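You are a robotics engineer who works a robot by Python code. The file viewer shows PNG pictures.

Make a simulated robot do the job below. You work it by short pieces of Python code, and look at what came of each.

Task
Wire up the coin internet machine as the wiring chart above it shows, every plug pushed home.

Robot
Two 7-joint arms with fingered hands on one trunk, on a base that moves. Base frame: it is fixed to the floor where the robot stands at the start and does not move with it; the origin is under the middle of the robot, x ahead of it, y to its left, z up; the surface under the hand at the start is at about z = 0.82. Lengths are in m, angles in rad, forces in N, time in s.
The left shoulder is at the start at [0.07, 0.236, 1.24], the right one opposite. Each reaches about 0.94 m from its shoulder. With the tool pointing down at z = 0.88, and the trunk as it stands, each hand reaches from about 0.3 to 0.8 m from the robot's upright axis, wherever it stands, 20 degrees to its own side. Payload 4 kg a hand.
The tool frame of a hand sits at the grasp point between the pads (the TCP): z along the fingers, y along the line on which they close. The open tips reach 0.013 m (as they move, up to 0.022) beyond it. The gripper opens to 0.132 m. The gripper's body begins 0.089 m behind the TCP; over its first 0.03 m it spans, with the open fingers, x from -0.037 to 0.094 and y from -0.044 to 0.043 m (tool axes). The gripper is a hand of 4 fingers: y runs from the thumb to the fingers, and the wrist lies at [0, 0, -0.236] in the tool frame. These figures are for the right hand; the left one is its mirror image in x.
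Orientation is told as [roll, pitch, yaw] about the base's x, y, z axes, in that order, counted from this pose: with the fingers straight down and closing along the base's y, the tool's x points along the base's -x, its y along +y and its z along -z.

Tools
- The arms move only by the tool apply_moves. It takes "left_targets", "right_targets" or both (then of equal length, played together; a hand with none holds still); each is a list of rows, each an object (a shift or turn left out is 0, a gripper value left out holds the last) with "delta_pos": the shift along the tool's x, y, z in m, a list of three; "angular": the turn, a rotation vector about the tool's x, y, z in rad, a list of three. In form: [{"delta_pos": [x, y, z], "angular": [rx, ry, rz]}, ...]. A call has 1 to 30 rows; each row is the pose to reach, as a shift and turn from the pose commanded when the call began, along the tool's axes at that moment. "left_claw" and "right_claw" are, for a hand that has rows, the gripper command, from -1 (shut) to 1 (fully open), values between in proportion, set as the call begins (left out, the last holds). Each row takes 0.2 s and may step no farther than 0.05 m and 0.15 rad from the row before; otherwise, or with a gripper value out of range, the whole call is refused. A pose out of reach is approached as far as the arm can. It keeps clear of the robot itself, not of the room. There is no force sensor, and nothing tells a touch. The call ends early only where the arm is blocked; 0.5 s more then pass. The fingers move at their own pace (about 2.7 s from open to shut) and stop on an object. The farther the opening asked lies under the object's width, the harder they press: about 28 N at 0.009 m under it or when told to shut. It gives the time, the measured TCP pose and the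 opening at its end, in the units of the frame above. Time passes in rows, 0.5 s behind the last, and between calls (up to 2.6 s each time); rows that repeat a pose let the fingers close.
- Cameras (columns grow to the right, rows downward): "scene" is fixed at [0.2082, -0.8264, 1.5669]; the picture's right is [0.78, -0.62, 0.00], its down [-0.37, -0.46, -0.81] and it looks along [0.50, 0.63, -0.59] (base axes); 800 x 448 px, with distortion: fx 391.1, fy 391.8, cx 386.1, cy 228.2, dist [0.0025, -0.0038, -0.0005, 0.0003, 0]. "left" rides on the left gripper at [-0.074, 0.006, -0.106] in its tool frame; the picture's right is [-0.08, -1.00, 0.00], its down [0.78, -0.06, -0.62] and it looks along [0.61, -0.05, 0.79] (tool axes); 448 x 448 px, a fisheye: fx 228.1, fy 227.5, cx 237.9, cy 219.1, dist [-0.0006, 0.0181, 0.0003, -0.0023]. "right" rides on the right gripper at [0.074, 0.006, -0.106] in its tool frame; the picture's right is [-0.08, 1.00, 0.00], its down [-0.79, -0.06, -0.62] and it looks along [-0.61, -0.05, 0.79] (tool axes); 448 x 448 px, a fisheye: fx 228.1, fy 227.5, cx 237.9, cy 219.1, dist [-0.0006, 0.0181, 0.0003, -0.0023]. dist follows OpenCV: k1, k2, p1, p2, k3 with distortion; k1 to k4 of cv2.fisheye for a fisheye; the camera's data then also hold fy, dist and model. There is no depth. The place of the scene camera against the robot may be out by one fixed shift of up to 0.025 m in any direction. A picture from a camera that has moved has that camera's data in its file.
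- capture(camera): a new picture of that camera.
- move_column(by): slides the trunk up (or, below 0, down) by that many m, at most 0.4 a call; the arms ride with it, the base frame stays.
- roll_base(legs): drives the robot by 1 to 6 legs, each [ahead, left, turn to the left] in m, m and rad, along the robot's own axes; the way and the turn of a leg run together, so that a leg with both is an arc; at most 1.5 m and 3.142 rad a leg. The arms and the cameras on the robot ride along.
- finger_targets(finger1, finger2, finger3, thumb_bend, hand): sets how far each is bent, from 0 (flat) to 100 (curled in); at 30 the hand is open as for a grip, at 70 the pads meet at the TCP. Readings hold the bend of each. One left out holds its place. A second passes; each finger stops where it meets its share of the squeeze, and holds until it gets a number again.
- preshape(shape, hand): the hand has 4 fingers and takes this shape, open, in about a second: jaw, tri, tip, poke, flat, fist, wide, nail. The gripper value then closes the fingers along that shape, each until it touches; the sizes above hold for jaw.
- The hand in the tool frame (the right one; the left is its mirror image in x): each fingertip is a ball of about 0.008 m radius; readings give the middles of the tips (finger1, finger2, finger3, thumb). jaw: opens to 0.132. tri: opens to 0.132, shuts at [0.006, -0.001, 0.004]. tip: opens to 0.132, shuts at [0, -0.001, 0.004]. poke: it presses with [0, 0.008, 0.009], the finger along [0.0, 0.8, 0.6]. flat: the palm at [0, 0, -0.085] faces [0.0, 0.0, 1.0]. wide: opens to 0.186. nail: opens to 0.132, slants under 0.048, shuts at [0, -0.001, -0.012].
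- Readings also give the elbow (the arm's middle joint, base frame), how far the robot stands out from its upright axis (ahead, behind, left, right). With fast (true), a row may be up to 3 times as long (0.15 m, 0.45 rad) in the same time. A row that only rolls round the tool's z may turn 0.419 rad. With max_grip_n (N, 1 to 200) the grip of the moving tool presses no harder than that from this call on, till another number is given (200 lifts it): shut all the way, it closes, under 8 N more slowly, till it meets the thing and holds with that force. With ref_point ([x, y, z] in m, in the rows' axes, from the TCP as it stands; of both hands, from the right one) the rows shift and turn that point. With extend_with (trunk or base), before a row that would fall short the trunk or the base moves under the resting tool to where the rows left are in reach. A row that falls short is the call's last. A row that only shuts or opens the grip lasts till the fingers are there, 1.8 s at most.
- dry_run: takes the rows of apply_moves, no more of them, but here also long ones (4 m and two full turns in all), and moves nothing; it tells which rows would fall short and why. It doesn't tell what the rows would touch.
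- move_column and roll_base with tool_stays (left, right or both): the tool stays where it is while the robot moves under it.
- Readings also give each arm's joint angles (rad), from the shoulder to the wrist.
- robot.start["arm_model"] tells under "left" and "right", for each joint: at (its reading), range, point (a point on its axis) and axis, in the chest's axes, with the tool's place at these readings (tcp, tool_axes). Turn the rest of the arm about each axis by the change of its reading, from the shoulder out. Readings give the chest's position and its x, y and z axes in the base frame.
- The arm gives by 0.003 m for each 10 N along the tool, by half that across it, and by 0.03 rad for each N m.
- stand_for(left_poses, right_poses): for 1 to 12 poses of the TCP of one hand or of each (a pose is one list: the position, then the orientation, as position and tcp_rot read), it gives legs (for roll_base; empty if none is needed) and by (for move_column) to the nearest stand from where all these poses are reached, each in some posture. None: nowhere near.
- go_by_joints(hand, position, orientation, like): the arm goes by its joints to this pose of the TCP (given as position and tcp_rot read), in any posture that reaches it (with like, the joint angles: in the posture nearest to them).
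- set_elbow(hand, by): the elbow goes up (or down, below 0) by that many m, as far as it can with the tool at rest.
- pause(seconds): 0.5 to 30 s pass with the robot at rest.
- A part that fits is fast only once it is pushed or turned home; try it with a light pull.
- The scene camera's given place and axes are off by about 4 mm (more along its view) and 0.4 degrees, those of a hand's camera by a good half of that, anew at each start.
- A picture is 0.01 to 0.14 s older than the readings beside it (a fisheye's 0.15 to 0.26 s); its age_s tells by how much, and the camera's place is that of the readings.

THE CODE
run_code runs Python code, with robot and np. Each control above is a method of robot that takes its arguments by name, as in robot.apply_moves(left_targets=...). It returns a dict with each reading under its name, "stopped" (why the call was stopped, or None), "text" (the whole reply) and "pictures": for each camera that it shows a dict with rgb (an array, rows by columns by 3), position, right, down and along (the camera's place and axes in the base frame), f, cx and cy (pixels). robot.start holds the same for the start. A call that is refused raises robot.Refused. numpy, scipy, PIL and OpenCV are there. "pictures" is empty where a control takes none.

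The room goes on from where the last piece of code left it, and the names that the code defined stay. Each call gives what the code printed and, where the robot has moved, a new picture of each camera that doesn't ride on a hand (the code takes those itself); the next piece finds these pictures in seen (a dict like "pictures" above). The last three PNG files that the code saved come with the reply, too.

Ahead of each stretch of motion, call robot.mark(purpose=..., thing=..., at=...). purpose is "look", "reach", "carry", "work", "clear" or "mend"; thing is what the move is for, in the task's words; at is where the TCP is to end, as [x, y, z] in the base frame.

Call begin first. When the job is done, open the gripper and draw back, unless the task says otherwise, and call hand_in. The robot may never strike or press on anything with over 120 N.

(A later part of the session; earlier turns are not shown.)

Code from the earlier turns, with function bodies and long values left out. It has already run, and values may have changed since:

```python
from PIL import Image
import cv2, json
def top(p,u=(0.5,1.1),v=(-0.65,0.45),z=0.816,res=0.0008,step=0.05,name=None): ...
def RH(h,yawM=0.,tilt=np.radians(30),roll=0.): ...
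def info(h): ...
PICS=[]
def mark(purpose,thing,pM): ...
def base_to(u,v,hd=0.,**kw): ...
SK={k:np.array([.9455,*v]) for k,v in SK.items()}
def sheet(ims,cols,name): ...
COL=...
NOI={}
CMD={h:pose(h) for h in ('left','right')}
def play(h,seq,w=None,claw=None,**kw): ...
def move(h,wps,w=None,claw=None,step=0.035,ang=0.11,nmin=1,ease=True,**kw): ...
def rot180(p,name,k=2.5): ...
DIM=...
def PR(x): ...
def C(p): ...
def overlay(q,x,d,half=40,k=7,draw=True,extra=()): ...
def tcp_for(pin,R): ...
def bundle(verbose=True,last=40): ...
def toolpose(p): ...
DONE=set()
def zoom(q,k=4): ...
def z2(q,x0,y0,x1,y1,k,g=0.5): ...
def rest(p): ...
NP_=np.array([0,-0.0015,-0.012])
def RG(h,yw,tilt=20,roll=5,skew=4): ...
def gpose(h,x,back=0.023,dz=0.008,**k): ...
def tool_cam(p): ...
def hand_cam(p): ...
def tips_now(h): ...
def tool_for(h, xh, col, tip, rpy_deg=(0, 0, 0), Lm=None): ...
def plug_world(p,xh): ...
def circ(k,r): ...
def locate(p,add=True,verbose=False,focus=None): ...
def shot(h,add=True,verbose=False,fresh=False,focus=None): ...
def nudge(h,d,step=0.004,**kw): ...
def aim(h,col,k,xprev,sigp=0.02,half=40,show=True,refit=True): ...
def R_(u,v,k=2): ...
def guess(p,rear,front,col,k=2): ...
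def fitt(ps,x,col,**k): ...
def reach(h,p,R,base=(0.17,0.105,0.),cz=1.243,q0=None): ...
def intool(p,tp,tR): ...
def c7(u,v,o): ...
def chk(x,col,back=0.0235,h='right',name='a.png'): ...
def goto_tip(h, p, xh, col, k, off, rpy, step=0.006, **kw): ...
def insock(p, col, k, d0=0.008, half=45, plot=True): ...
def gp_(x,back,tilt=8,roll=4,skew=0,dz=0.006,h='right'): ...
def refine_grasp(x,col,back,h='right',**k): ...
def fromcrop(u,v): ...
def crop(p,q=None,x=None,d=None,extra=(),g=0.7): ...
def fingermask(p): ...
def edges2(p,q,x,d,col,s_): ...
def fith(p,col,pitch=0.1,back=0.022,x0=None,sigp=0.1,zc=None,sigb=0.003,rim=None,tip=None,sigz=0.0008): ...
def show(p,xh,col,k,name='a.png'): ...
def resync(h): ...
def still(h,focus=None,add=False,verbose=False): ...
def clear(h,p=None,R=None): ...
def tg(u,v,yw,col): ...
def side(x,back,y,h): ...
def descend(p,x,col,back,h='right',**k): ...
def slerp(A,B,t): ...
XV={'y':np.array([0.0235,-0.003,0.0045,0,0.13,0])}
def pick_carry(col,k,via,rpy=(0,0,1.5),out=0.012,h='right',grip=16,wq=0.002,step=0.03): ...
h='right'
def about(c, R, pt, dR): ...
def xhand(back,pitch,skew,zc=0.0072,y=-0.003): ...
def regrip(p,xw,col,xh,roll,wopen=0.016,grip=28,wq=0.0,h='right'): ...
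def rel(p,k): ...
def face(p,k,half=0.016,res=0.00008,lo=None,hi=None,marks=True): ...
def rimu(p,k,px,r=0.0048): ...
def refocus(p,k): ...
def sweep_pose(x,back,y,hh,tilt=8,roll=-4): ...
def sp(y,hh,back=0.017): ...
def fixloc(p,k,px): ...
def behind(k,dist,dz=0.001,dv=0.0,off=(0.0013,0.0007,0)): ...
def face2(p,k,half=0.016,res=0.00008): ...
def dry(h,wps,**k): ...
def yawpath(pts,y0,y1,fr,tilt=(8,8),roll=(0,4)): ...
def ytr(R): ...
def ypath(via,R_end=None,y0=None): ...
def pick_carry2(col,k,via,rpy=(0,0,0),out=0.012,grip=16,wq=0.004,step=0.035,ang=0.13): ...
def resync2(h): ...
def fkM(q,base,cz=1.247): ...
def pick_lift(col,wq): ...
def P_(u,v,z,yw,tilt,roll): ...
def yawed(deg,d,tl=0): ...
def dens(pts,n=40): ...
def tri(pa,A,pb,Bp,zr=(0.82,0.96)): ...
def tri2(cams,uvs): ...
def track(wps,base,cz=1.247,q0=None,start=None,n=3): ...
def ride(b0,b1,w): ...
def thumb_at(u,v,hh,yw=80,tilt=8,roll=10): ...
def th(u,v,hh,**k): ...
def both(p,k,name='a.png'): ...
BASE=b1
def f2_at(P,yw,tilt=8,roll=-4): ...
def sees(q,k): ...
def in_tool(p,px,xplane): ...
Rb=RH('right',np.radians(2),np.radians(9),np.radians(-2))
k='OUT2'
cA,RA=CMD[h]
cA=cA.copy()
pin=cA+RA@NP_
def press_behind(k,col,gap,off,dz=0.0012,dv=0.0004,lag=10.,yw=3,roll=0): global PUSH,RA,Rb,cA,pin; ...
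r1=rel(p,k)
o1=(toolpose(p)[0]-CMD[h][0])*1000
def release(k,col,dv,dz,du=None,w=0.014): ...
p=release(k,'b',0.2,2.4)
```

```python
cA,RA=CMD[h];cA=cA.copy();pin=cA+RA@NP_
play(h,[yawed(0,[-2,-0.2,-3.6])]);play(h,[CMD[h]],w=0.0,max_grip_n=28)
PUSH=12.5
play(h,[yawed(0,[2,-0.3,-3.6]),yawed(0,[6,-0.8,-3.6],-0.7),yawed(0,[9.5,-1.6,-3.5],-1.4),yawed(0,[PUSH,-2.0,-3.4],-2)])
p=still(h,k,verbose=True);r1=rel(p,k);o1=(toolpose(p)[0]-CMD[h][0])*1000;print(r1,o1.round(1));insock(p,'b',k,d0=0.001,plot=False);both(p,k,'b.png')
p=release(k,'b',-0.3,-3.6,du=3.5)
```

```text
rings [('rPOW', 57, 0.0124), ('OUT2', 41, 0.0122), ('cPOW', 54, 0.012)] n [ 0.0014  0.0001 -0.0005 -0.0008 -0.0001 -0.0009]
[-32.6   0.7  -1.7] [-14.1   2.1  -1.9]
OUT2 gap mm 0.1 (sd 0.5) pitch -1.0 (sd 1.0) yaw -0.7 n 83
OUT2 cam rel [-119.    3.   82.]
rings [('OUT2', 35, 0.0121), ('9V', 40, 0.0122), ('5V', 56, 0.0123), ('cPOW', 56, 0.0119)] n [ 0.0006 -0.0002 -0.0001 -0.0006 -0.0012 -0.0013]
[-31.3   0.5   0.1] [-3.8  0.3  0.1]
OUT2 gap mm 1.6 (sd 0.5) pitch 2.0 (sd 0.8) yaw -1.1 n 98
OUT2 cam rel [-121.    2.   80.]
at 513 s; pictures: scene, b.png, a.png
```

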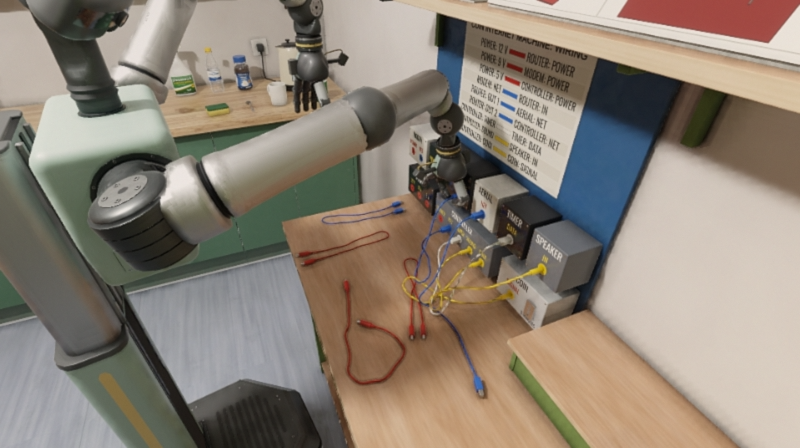

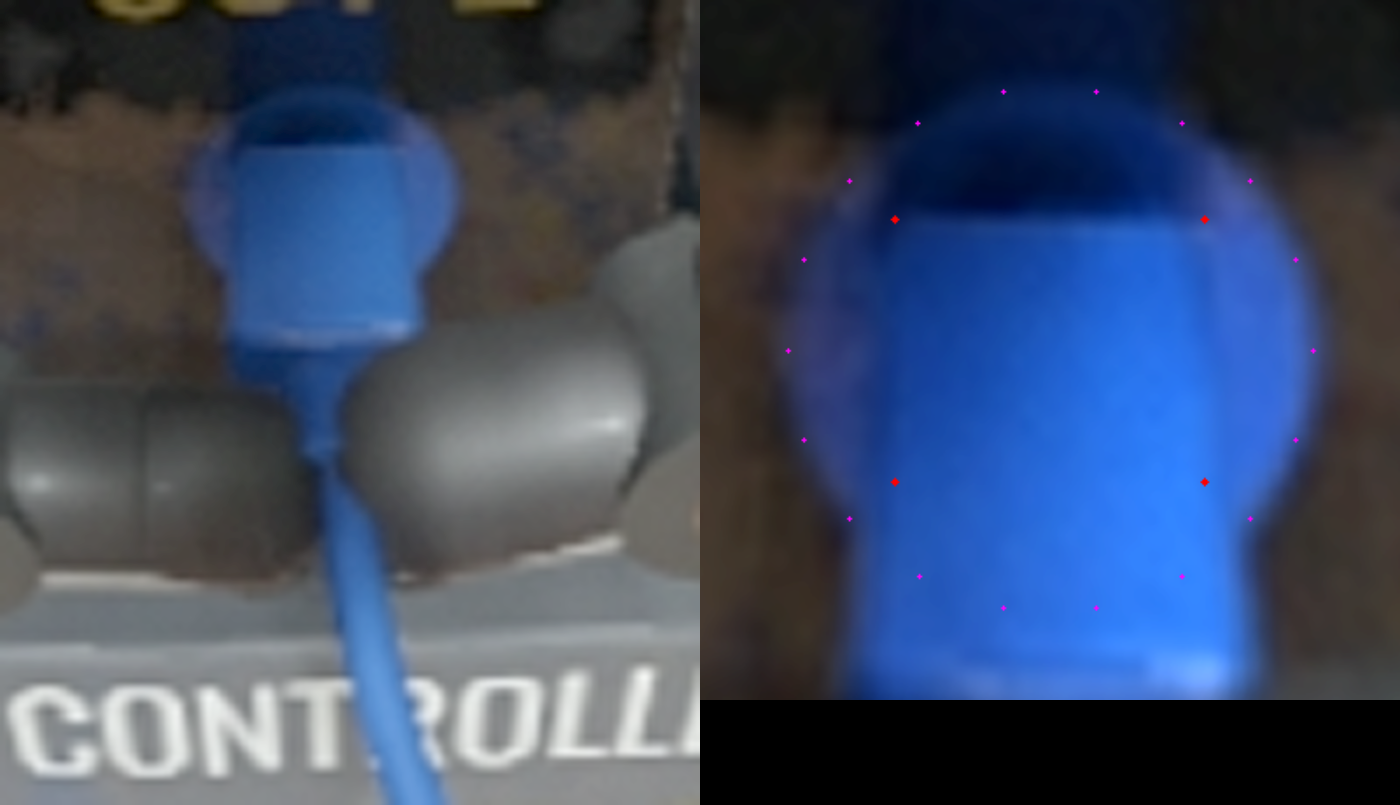

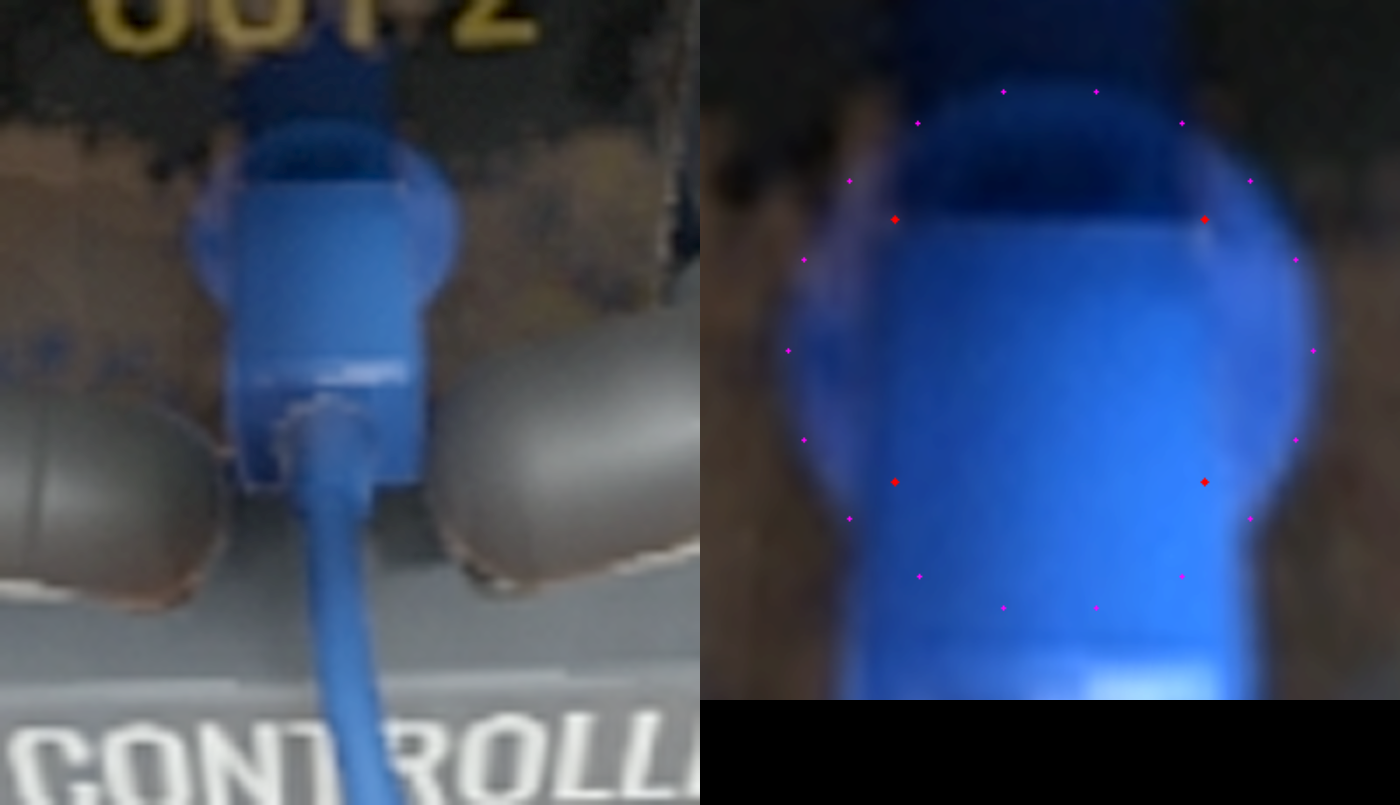

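```python
DONE.add('OUT2')
ids=[q['id'] for q in PICS if q['id']>205 and q['h']=='right' and q['id'] in NOI and abs(q['tcp'][2]-1.0)<0.01 and abs(q['tcp'][1]-0.029)<0.01]
seen_=set();use=[]
for i in ids:
    key=PICS[i]['rgb'][::50,::50].tobytes()
    if key not in seen_:seen_.add(key);use.append(i)
print(use)
import io,contextlib
def quiet(f,*a,**k):
    with contextlib.redirect_stdout(io.StringIO()):return f(*a,**k)
def seat(p,kk,d0=0.001):
    q=quiet(refocus,p,kk);x=quiet(insock,q,COL[kk],kk,d0=d0,plot=False);return q,np.r_[(SK[kk][0]-x[0])*1000,np.degrees(x[4:6])].round(1)
for kk in ('cNET','cTIM','cSND','cCOIN','coin','timer'):
    print(kk,[list(map(float,seat(PICS[i],kk)[1])) for i in use[1:]])
ims=[]
for kk in ('cNET','cTIM'):
    for i in (205,use[2],use[-1]):
        q,r=seat(PICS[i],kk);ims.append(face2(q,kk,half=0.02,res=0.0001))
sheet(ims,3,'c.png')
```

```text
[247, 248, 249, 250, 251, 252, 253, 254, 255]
cNET [[0.8, -0.3, 0.3], [0.9, -0.2, 0.6], [0.7, 0.5, 0.5], [1.2, -1.2, 0.2], [0.7, 0.3, 0.3], [1.0, -0.4, -0.0], [1.0, 0.1, 0.7], [1.2, 0.3, 0.6]]
cTIM [[2.3, 1.8, 0.3], [2.3, 0.1, 1.9], [1.9, 0.9, 1.2], [2.7, 0.4, 0.8], [2.4, 0.8, 1.9], [2.5, 0.6, 2.0], [2.2, -1.1, 0.5], [2.9, 1.7, 1.4]]
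cSND [[0.9, 0.9, -0.4], [1.4, 1.1, -1.1], [1.0, 0.6, -0.5], [0.3, 0.4, -0.2], [1.4, 0.9, -0.6], [1.7, 1.3, -0.6], [-4.1, -0.3, -0.3], [0.9, 0.5, -0.4]]
cCOIN [[0.5, 0.1, -0.1], [0.5, 0.0, -0.2], [0.3, -0.0, -0.4], [0.6, 0.2, -0.4], [0.5, 0.2, -1.2], [1.0, -0.1, -1.1], [0.8, 0.6, -0.6], [0.2, -0.3, -0.5]]
coin [[-3.4, -0.8, -0.3], [-3.1, -2.5, -1.7], [-3.1, -0.9, -1.0], [1.3, -0.4, -0.6], [-2.9, -0.7, -0.3], [-2.5, 0.5, 0.4], [-2.6, 0.2, 0.4], [-3.0, -1.9, -1.4]]
timer [[-2.7, -1.4, 1.9], [-2.8, -2.2, 2.6], [-2.4, -0.6, 0.9], [-2.8, -3.0, 3.7], [-2.7, -2.6, 3.0], [-3.0, -2.8, 4.0], [-2.6, -1.4, 2.2], [-2.7, -2.2, 2.8]]
cNET cam rel [-126. -137.  221.]
cNET cam rel [-126.  -46.  220.]
cNET cam rel [-121.  -40.  216.]
cTIM cam rel [-126.  -83.  221.]
cTIM cam rel [-126.    9.  220.]
cTIM cam rel [-121.   15.  216.]
at 513 s; pictures: c.png
```

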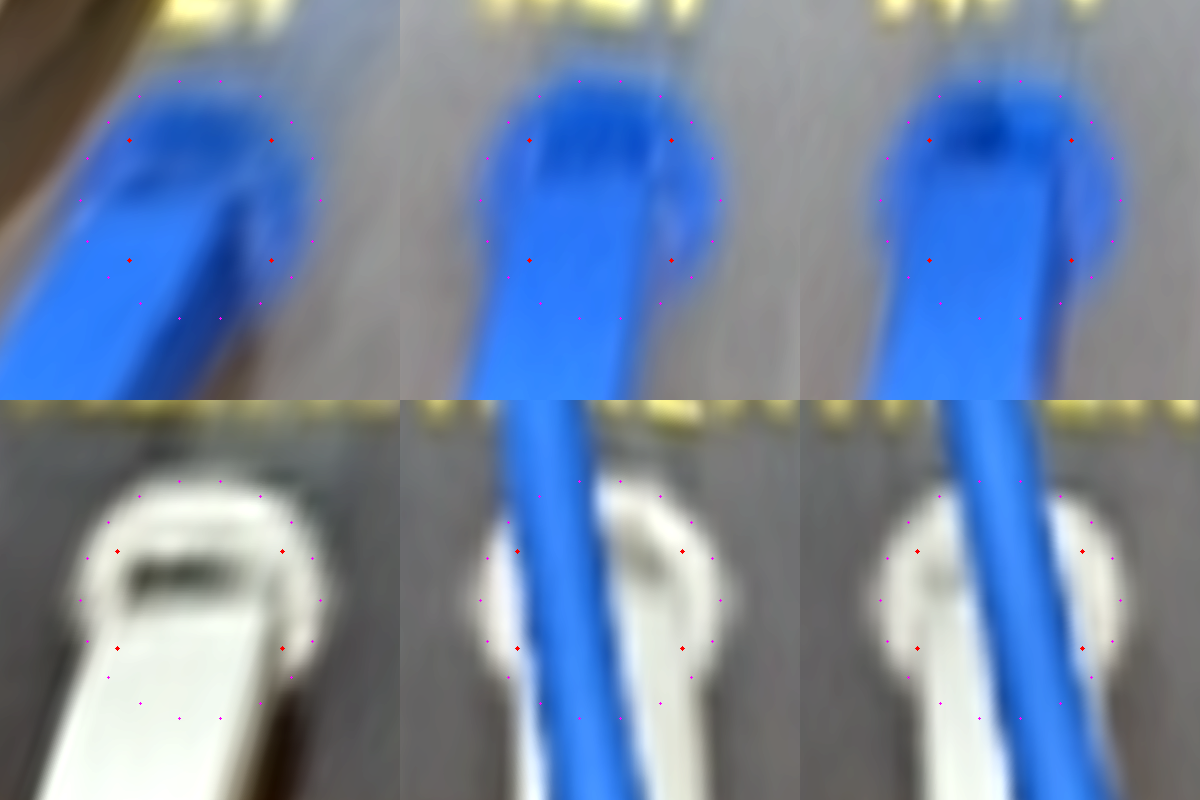

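```python
THING='red cable'
c0=CMD[h][0].copy()
mark('clear','blue cable',[0.865,0.085,1.015])
move(h,[(c0+[-0.012,0,0.004],None),(c0+[-0.018,0.004,0.024],None),P_(0.875,0.085,1.02,8,9,3)],step=0.02,w=0.02)
p=still(h,verbose=True);rot180(p,'a.png',2)
ims=[]
for kk in ('cNET','cTIM','OUT2'):
    q,r=seat(p,kk);print(kk,r);ims.append(face2(q,kk,half=0.02,res=0.0001))
sheet(ims,3,'c.png')
x=tg(0.517,0.19,180,'r')
wps=[P_(0.76,0.13,0.99,60,8,3),P_(0.62,0.19,0.92,140,8,0),P_(0.545,0.215,0.87,178,8,-4)]
dry(h,wps)
```

```text
rings [('rIN', 72, 0.012), ('OUT1', 69, 0.0122), ('9V', 43, 0.0121), ('cPOW', 56, 0.0119)] n [-0.0001 -0.0004  0.0005  0.0011 -0.0006 -0.0005]
cNET [ 1.4  1.  -0.7]
cNET cam rel [-161.    4.  239.]
cTIM [ 2.3 -0.1  0.2]
cTIM cam rel [-161.   59.  239.]
OUT2 [-10.7   3.3   9.2]
OUT2 cam rel [-161.   46.  104.]
33 right hand would fall short: row 18, 19, 20, 21, 22, 23, 24, 25, 26, 27, 28, 29, 30 (row 18: the arm would meet the other arm; short by 0.012 m and 0.105 rad; another posture of the arm reaches the last pose; with extend_with the robot looks for a place from which the rows are in reach)
right fingertips at the last pose, as now bent (base frame): [[0.571, -0.044, 0.868], [0.575, 0.043, 0.876], [0.528, -0.028, 0.873], [0.586, 0.079, 0.88]]
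at 515 s; pictures: scene, a.png, c.png
```

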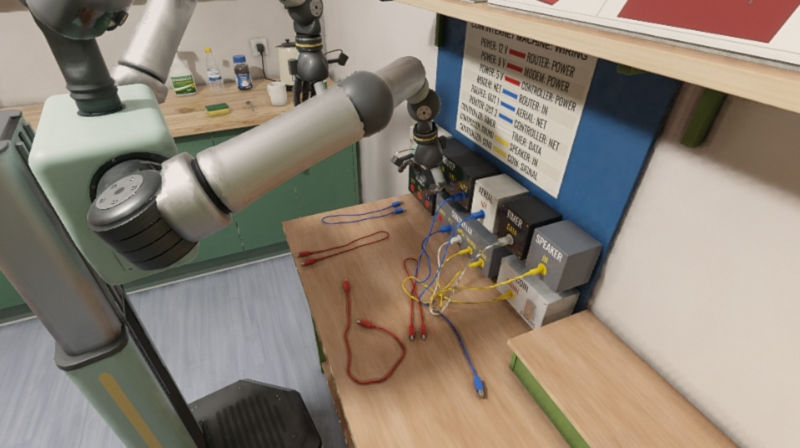

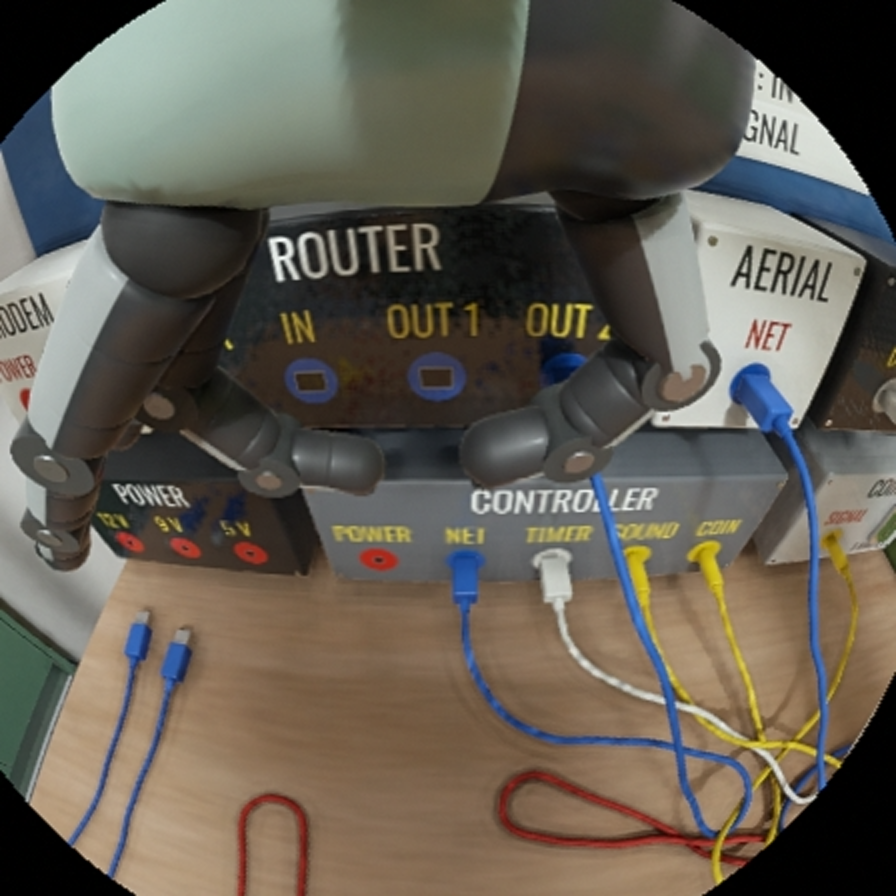

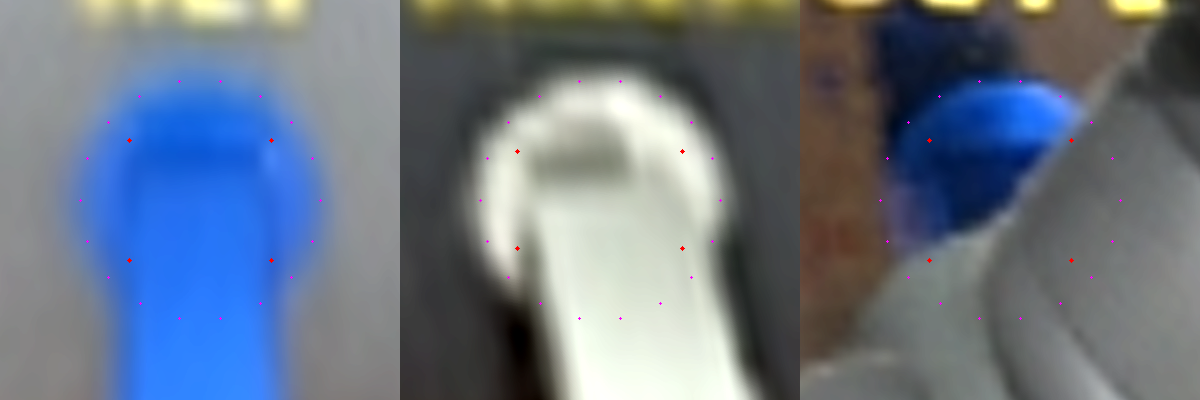

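```python
b1=(0.177,0.15,0.37)
w1=P_(0.68,0.0,1.0,75,8,3);s=ride(BASE,b1,w1);print(s[0],ytr(s[1]))
mark('reach',THING,[0.545,0.2,0.84])
move(h,[P_(0.79,0.07,1.025,35,8,3),w1],step=0.04,ang=0.14,w=0.085)
base_to(*b1);BASE=b1;resync2(h);info(h)
wps=[P_(0.60,0.205,0.92,145,8,0),P_(0.55,0.215,0.875,176,8,-4)]
dry(h,wps);move(h,wps,step=0.035,ang=0.14);info(h)
p=still(h,verbose=True);rot180(p,'a.png',2);top(C(p),u=(0.48,0.72),v=(0.04,0.34),z=0.826,res=0.0003,step=0.02,name='b.png')
```

```text
[0.6805 0.2216 1.    ] [87.6051  8.      3.    ]
base M [0.1758 0.1503 0.    ] 0.3751849872731944
right t 519.9 M [0.6714 0.2209 0.9983] rpy [ 0.048  -0.146   1.5232] w 0.0845 bend [2.0, 44.0, 2.0, 44.0] q [ 2.05  0.6  -2.    1.99 -1.12  0.31  0.24] elb [ 0.6428 -0.1045  1.3764]
17 every row is in reach
right fingertips at the last pose, as now bent (base frame): [[0.576, -0.046, 0.876], [0.571, 0.012, 0.866], [0.534, -0.029, 0.881], [0.605, 0.108, 0.874]]
right t 523.1 M [0.5513 0.2129 0.8747] rpy [-0.069  -0.139   3.0782] w 0.0845 bend [2.0, 44.0, 2.0, 44.0] q [ 1.88  0.43 -2.17  2.18 -0.9   0.06 -1.04] elb [ 0.6645 -0.0435  1.3303]
rings [] n [0. 0. 0. 0. 0. 0.]
at 524 s; pictures: scene, a.png, b.png
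```

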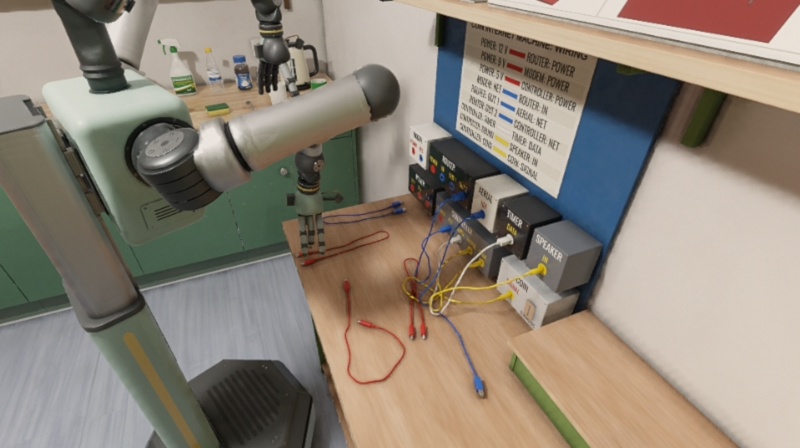

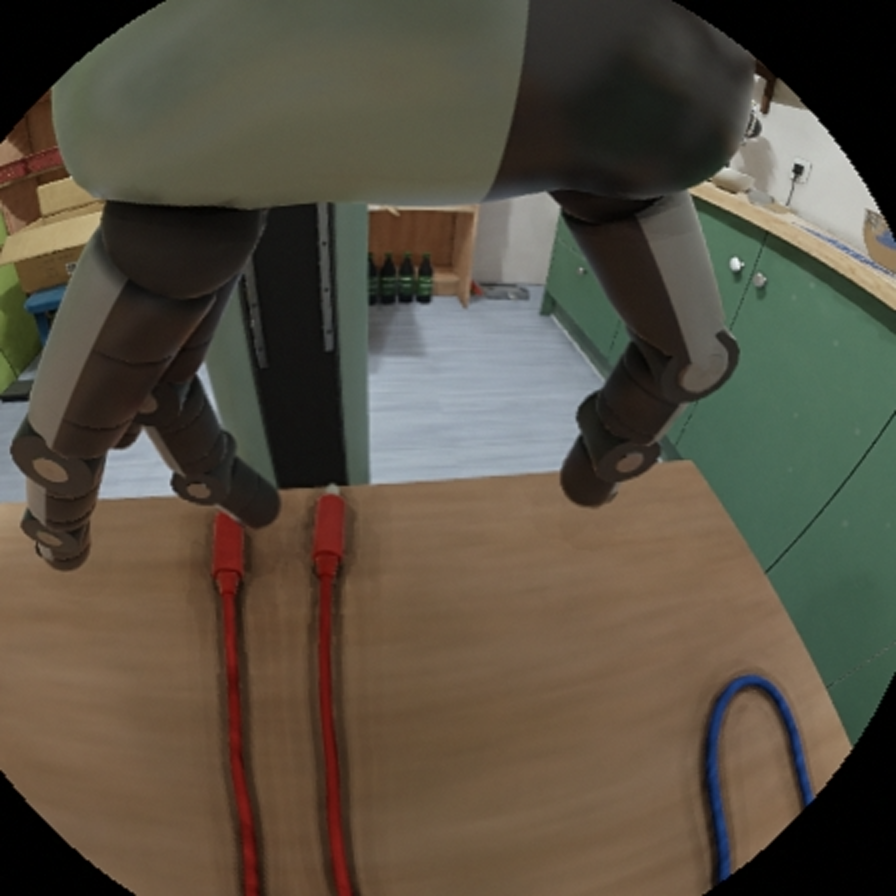

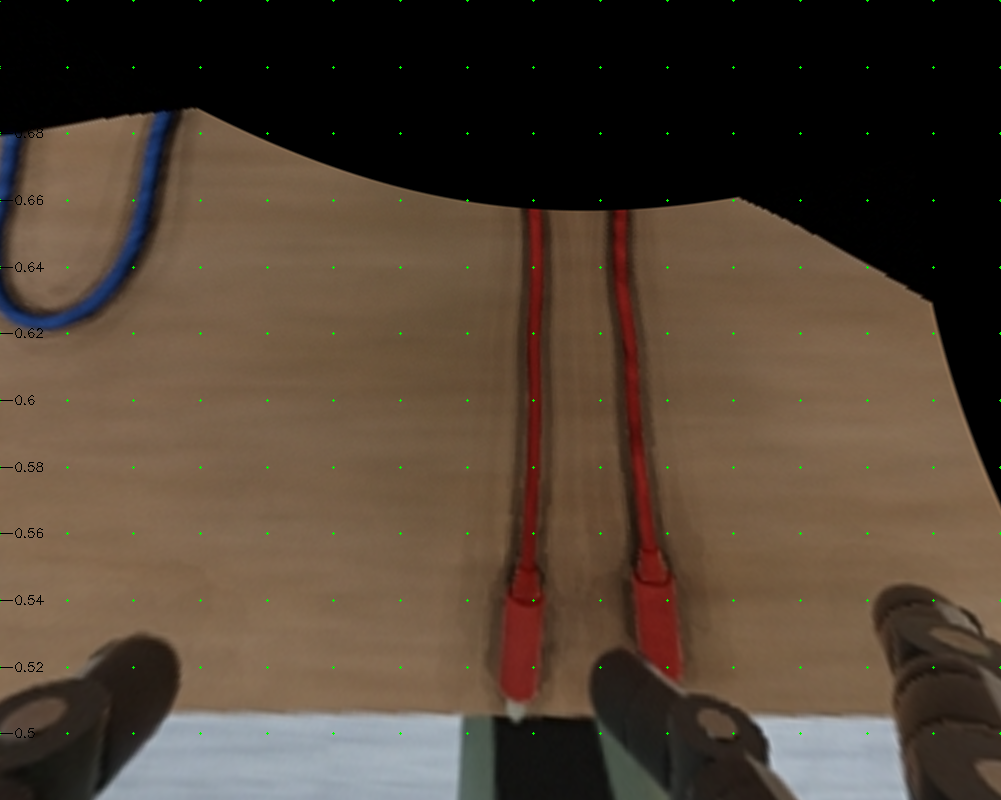

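```python
x=fitt([p],guess(p,(327,560),(332,500),'r'),'r');print(np.degrees(x[5]))
a1=side(x,0.02,0.018,0.0105);dirn=-PR(x)[:,1]
wps=[f2_at(a1+[0,0,0.012],178),f2_at(a1,178),f2_at(a1+dirn*0.015,178),f2_at(a1+dirn*0.033,178)]
move(h,wps,step=0.011)
p=still(h);rot180(p,'a.png',2)
x0=x.copy();x0[:3]+=dirn*0.029;x=fitt([p],x0,'r');print(np.degrees(x[5]));Image.fromarray(overlay(C(p),x,DIM['r'],half=35,k=7)).save('b.png')
```

```text
fit [0.5149 0.1847 0.8264 0.     0.0008 3.0641] sd [0.0003 0.0001 0.0003 0.0001 0.005  0.0087] n [85] {}
175.56125713338693
fit [0.5164 0.2135 0.8263 0.     0.0021 3.0488] sd [0.0003 0.0001 0.0003 0.0001 0.0049 0.0062] n [105] {}
174.6810158801293
at 527 s; pictures: scene, a.png, b.png
```

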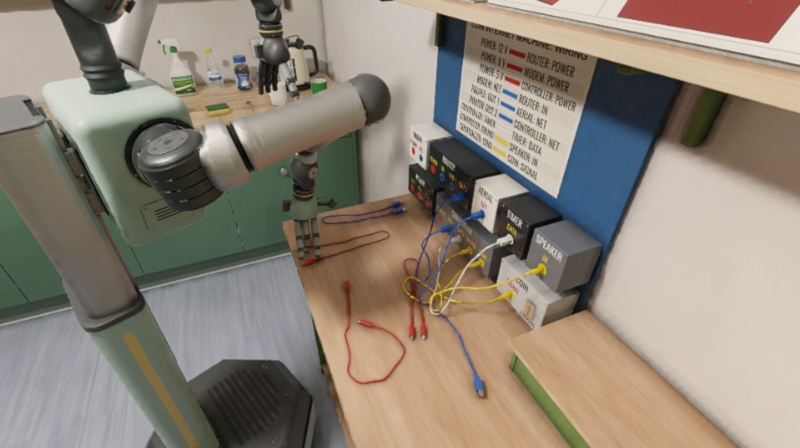

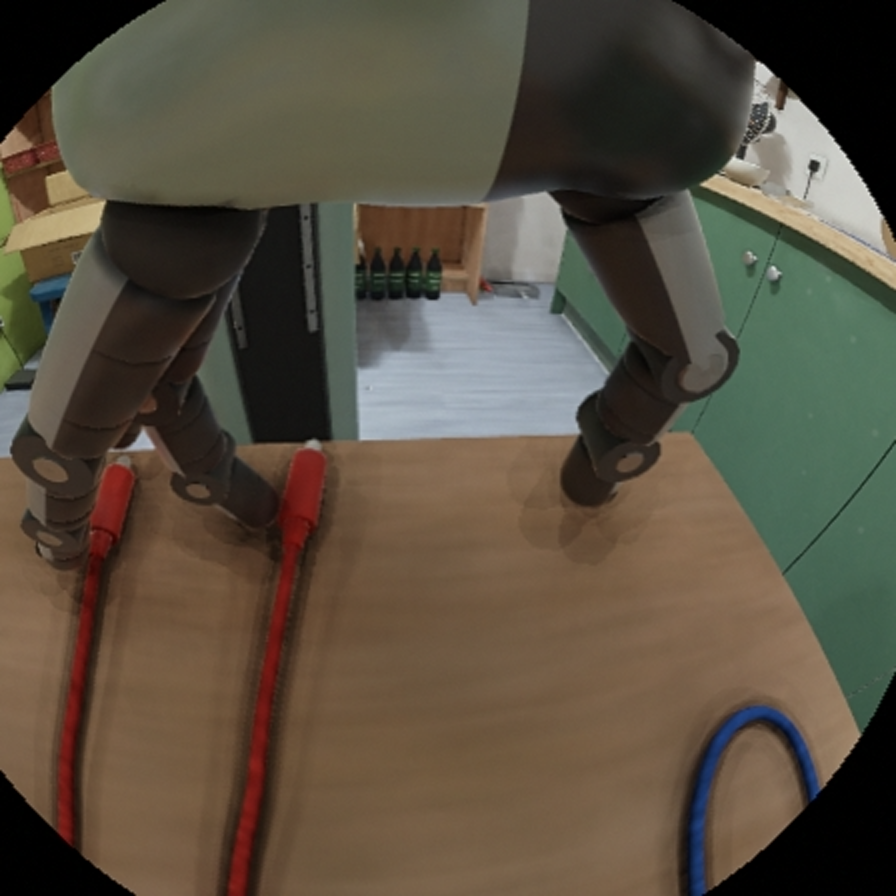

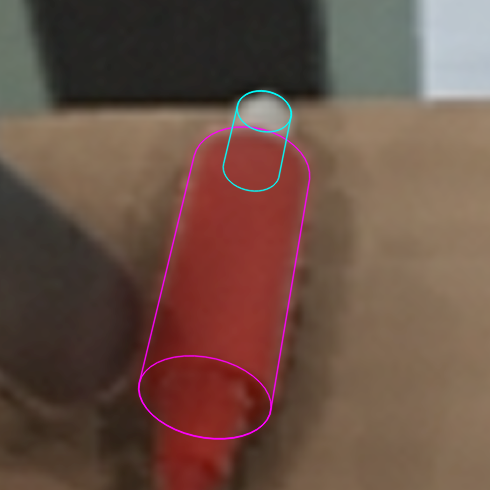

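```python
g,Rg=gp_(x,0.025,roll=4,skew=2);mark('reach',THING,g)
c0=CMD[h][0].copy()
move(h,[(c0+[0,-0.015,0.004],slerp(CMD[h][1],Rg,0.5)),(g+[0,0,0.02],Rg)],step=0.01,w=0.0215,nmin=6)
p=still(h);p,x=descend(p,x,'r',0.025,roll=4,skew=2,dz=0.0065)
k='cPOW'
XV['r']=xhand(0.025,8,-1,zc=0.0075);print(XV['r'])
pt,Rt=tool_for(h,XV['r'],'r',SK[k]-[0.012,0,0],(0,0,2));print(pt,ytr(Rt))
```

```text
fit [ 0.5171  0.2128  0.8263 -0.      0.003   3.0462] sd [0.0003 0.0001 0.0003 0.0001 0.0049 0.0062] n [103] {}
tool-cmd mm [ 0.9  0.1 -0.5]
fit [ 0.5162  0.2135  0.8264 -0.      0.0019  3.0399] sd [0.0003 0.0001 0.0002 0.0001 0.0048 0.0051] n [107] {}
tool-cmd mm [1.3 1.9 2.6] tips h [0.0118, 0.0093, 0.0187, 0.0084] pinch-plug (plug axes) mm [-1.3 -1.3  3.1]
[ 0.0248 -0.0034  0.004   0.      0.1396 -0.0175]
[0.8975 0.1278 0.8652] [ 2.9903  7.9988 -0.1392]
at 530 s; pictures: scene, a.png
```

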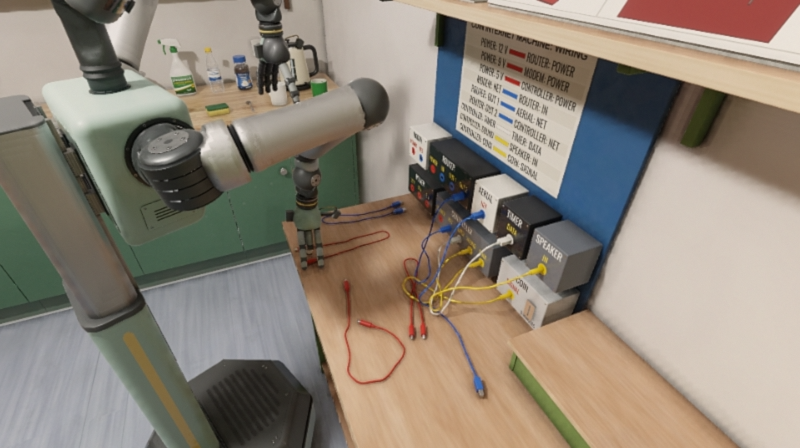

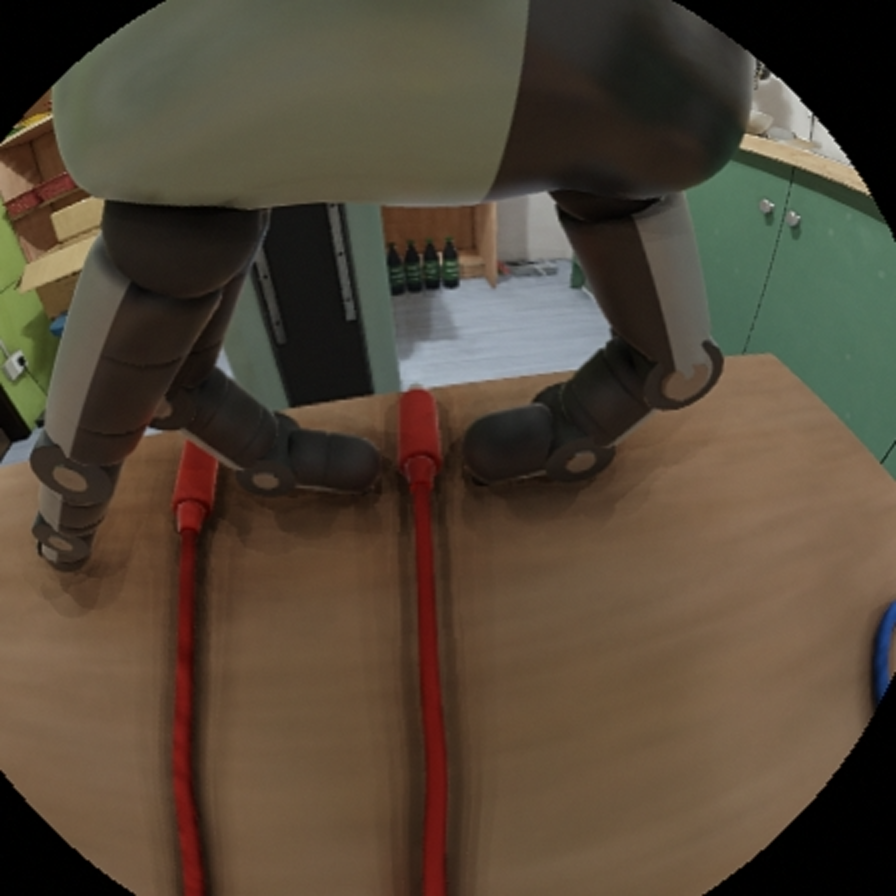

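```python
c0=CMD[h][0].copy();d=PR(x)@[0.0013,0.001,0]
move(h,[(c0+d+[0,0,0.003],None),(c0+d+[0,0,0.0003],None)],step=0.004,ease=False)
via=[(0.60,0.235,0.865,165),(0.70,0.28,0.91,115),(0.79,0.25,0.925,55),(0.86,0.15,0.885,14)]
dry(h,[(CMD[h][0]+[0,0,0.016],None)]+ypath(via,Rt)+[(pt,Rt),(pt+[0.03,0,0],Rt)])
p=pick_carry2('r',k,via,rpy=(0,0,2),wq=0.002,step=0.03,ang=0.13)
xh=fith(p,'r',pitch=0.14,back=0.025);e=show(p,xh,'r',k);print(clear(h,*toolpose(p)))
```

```text
36 every row is in reach
right fingertips at the last pose, as now bent (base frame): [[0.926, -0.022, 0.873], [0.931, -0.108, 0.876], [0.971, -0.031, 0.88], [0.922, -0.146, 0.877]]
shut 0.0078
lifted 0.0074
right t 539.9 M [0.8964 0.1276 0.8639] rpy [-0.007  -0.139   0.0572] w 0.0047 bend [26.0, 74.0, 26.0, 90.0] q [ 1.65  0.56 -1.96  1.23 -1.19  0.05  1.01] elb [ 0.6719 -0.084   1.256 ]
rings [('cPOW', 63, 0.0121)] n [-0.0003 -0.001  -0.0001 -0.0005  0.0003 -0.0009]
in hand [ 0.0232 -0.0032  0.0051] deg [-0.   7.2 -1.6] sd deg [0.  1.1 0.7] back 0.0235 z at pinch 0.0080 (0.0082) n 52
tip-socket mm [-13.9  -2.1   0.1] plug deg [-0.  -0.8  1.1] tool-cmd mm [ 0.8 -1.5 -0.8]
[63.2 39.1 17.4 38.2]
at 540 s; pictures: scene, b.png, a.png
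```

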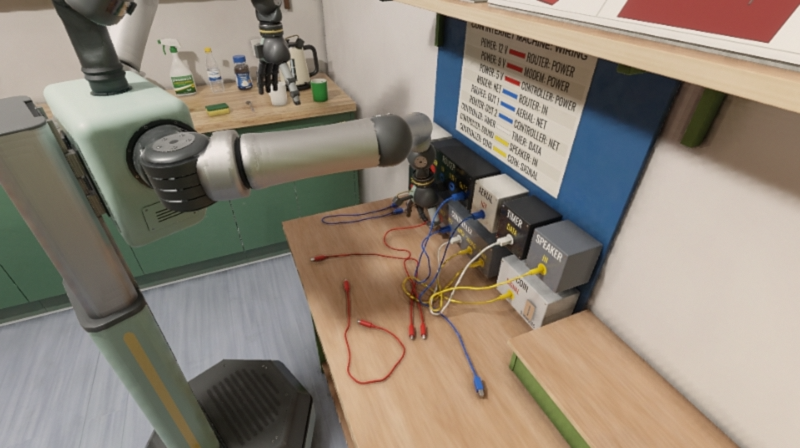

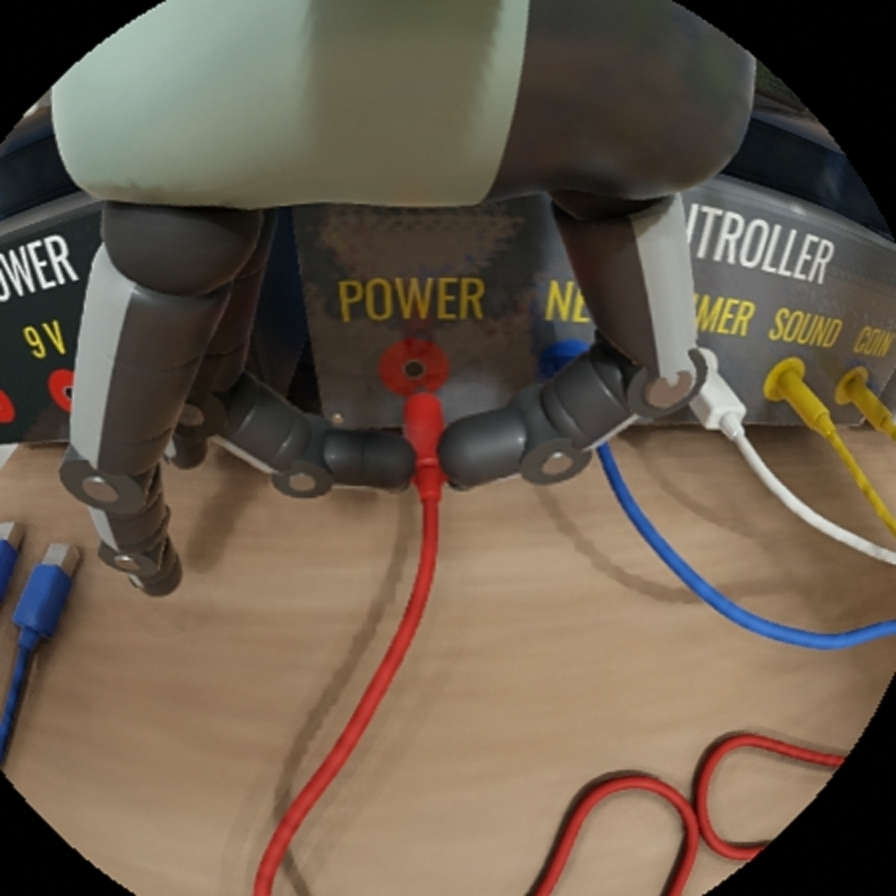

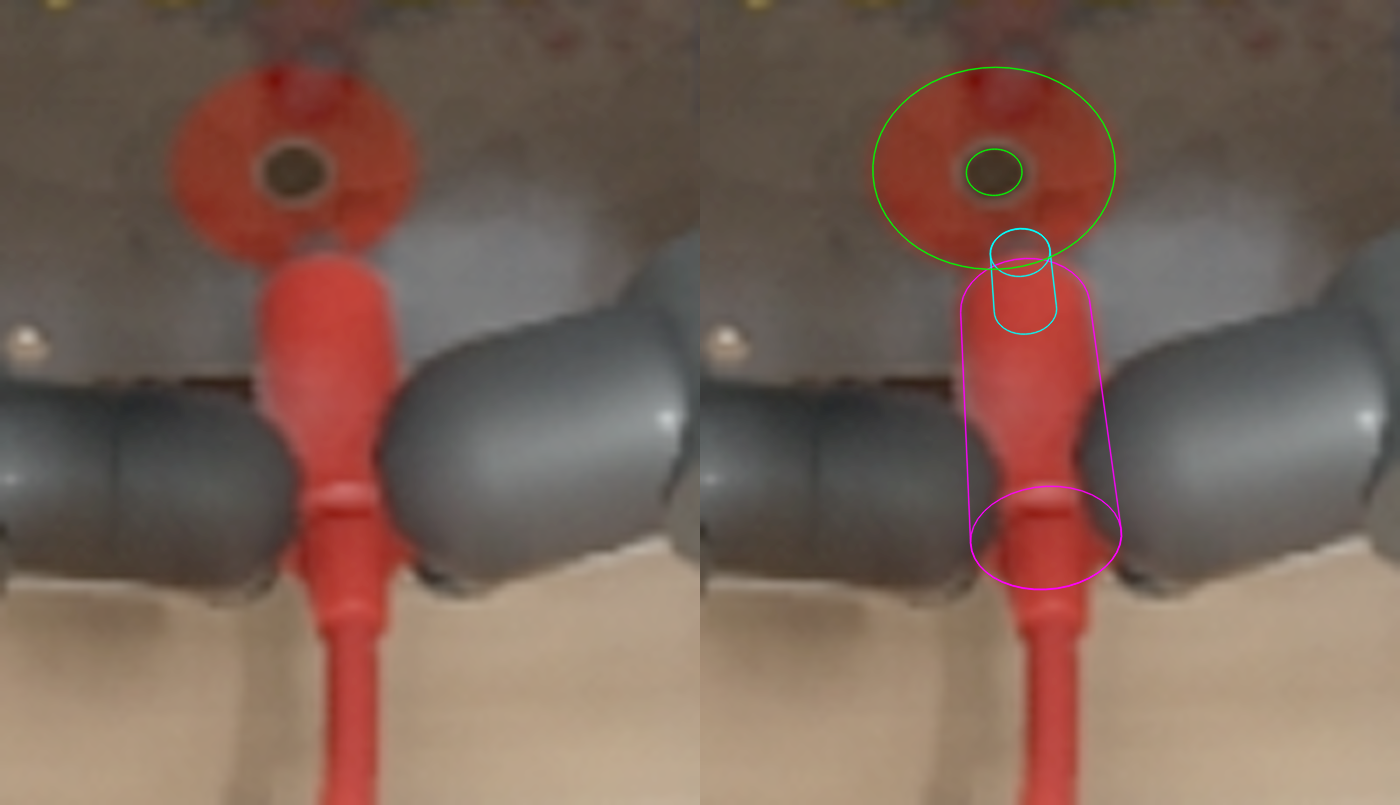

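```python
mark('work',THING,SK[k]-[0.024,0,0.008])
goto_tip(h,p,xh,'r',k,[-0.002,-0.0005,0],(0,0,3))
p=still(h,k,verbose=True);e=show(p,xh,'r',k);print(clear(h,*toolpose(p)))
```

```text
rings [('cPOW', 59, 0.012)] n [-0.0001  0.0002 -0.0002  0.0002  0.0003  0.0002]
tip-socket mm [-1.8  0.   0.9] plug deg [ 0.3 -0.1  3.1] tool-cmd mm [ 1. -1.  0.]
[53.9 26.9  8.7 25.6]
at 542 s; pictures: scene, a.png
```

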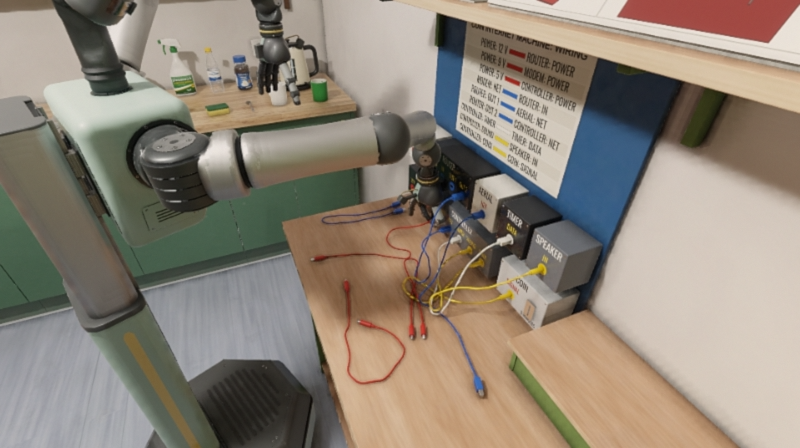

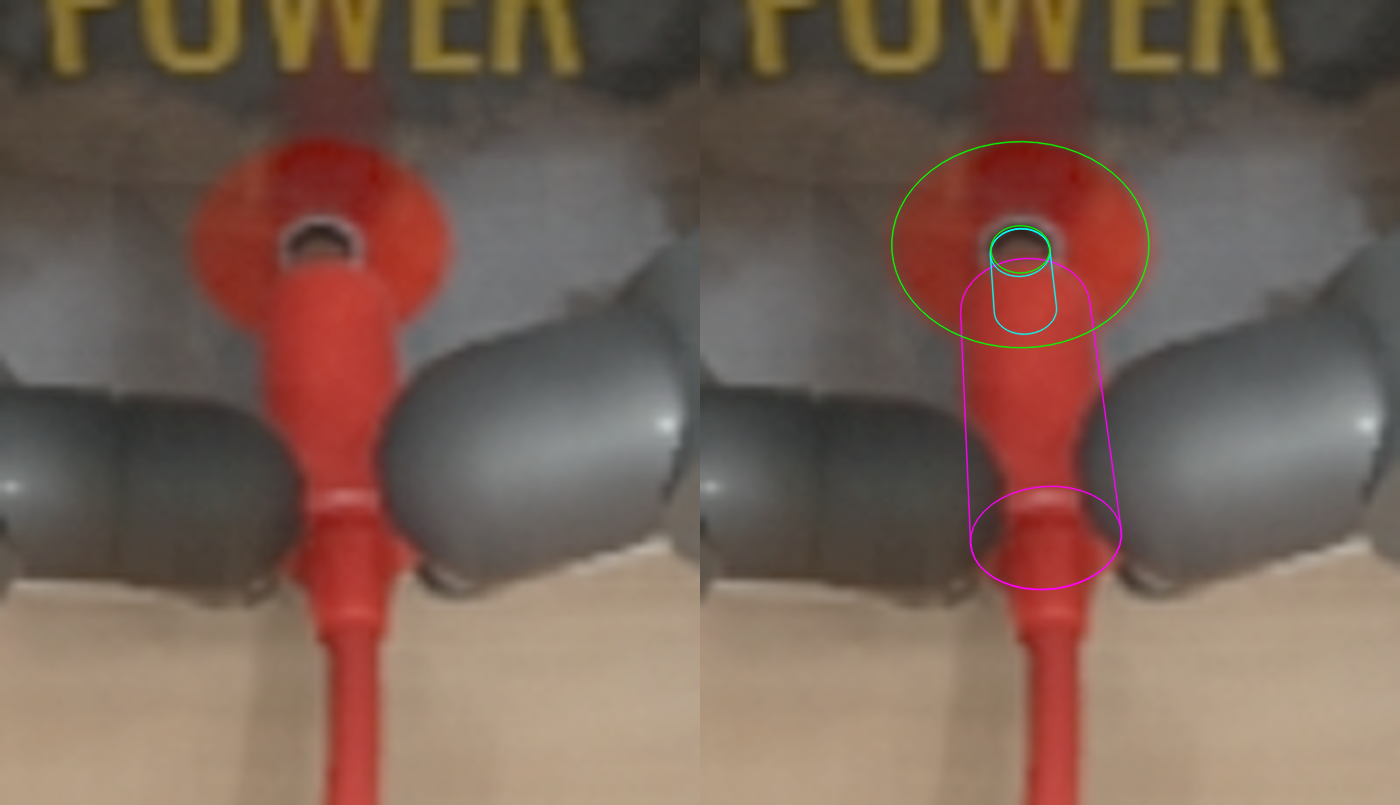

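```python
cA,RA=CMD[h];cA=cA.copy();pin=cA+RA@NP_
play(h,[yawed(0,[2,0,-0.4]),yawed(0,[4.5,0,-0.4])])
play(h,[yawed(1.5,[7,0.5,-0.4],-0.3),yawed(3,[10,1.0,-0.4],-0.7),yawed(3,[13,0.3,-0.4],-1.2),yawed(3,[15.5,1.0,-0.4],-1.6)],w=0.0,max_grip_n=28)
p=still(h,k,verbose=True);print(rel(p,k),clear(h,*toolpose(p)),((toolpose(p)[0]-CMD[h][0])*1000).round(1))
xw=insock(p,'r',k,d0=0.002)
def both(p,k,name='a.png'):
    a=crop(p);b=np.zeros_like(a);im=face2(p,k)
    if DIM[COL[k]]['round']:
        im=face(p,k,marks=False);n=im.shape[0]//2
        for r in (0.012,DIM[COL[k]]['W']/2):
            for t in np.radians(np.arange(0,360,20)):cv2.circle(im,(int(n+r/8e-5*np.cos(t)),int(n+r/8e-5*np.sin(t))),1,(0,255,255),-1)
    b[:700]=cv2.resize(im,(700,700));sheet([a,b],2,name)
both(p,k,'b.png')
```

```text
rings [('cPOW', 56, 0.0121)] n [-0.0001 -0.0002 -0.     -0.0001  0.0001 -0.0002]
[-24.4  -0.5   4.1] [48.3 17.8  2.9 15.1] [-4.5 -1.9 -0.3]
cPOW gap mm 1.1 (sd 0.6) pitch -2.3 (sd 1.6) yaw 2.9 n 48
cPOW cam rel [-109.   -4.   89.]
cPOW cam rel [-109.   -4.   89.]
at 545 s; pictures: scene, a.png, b.png
```

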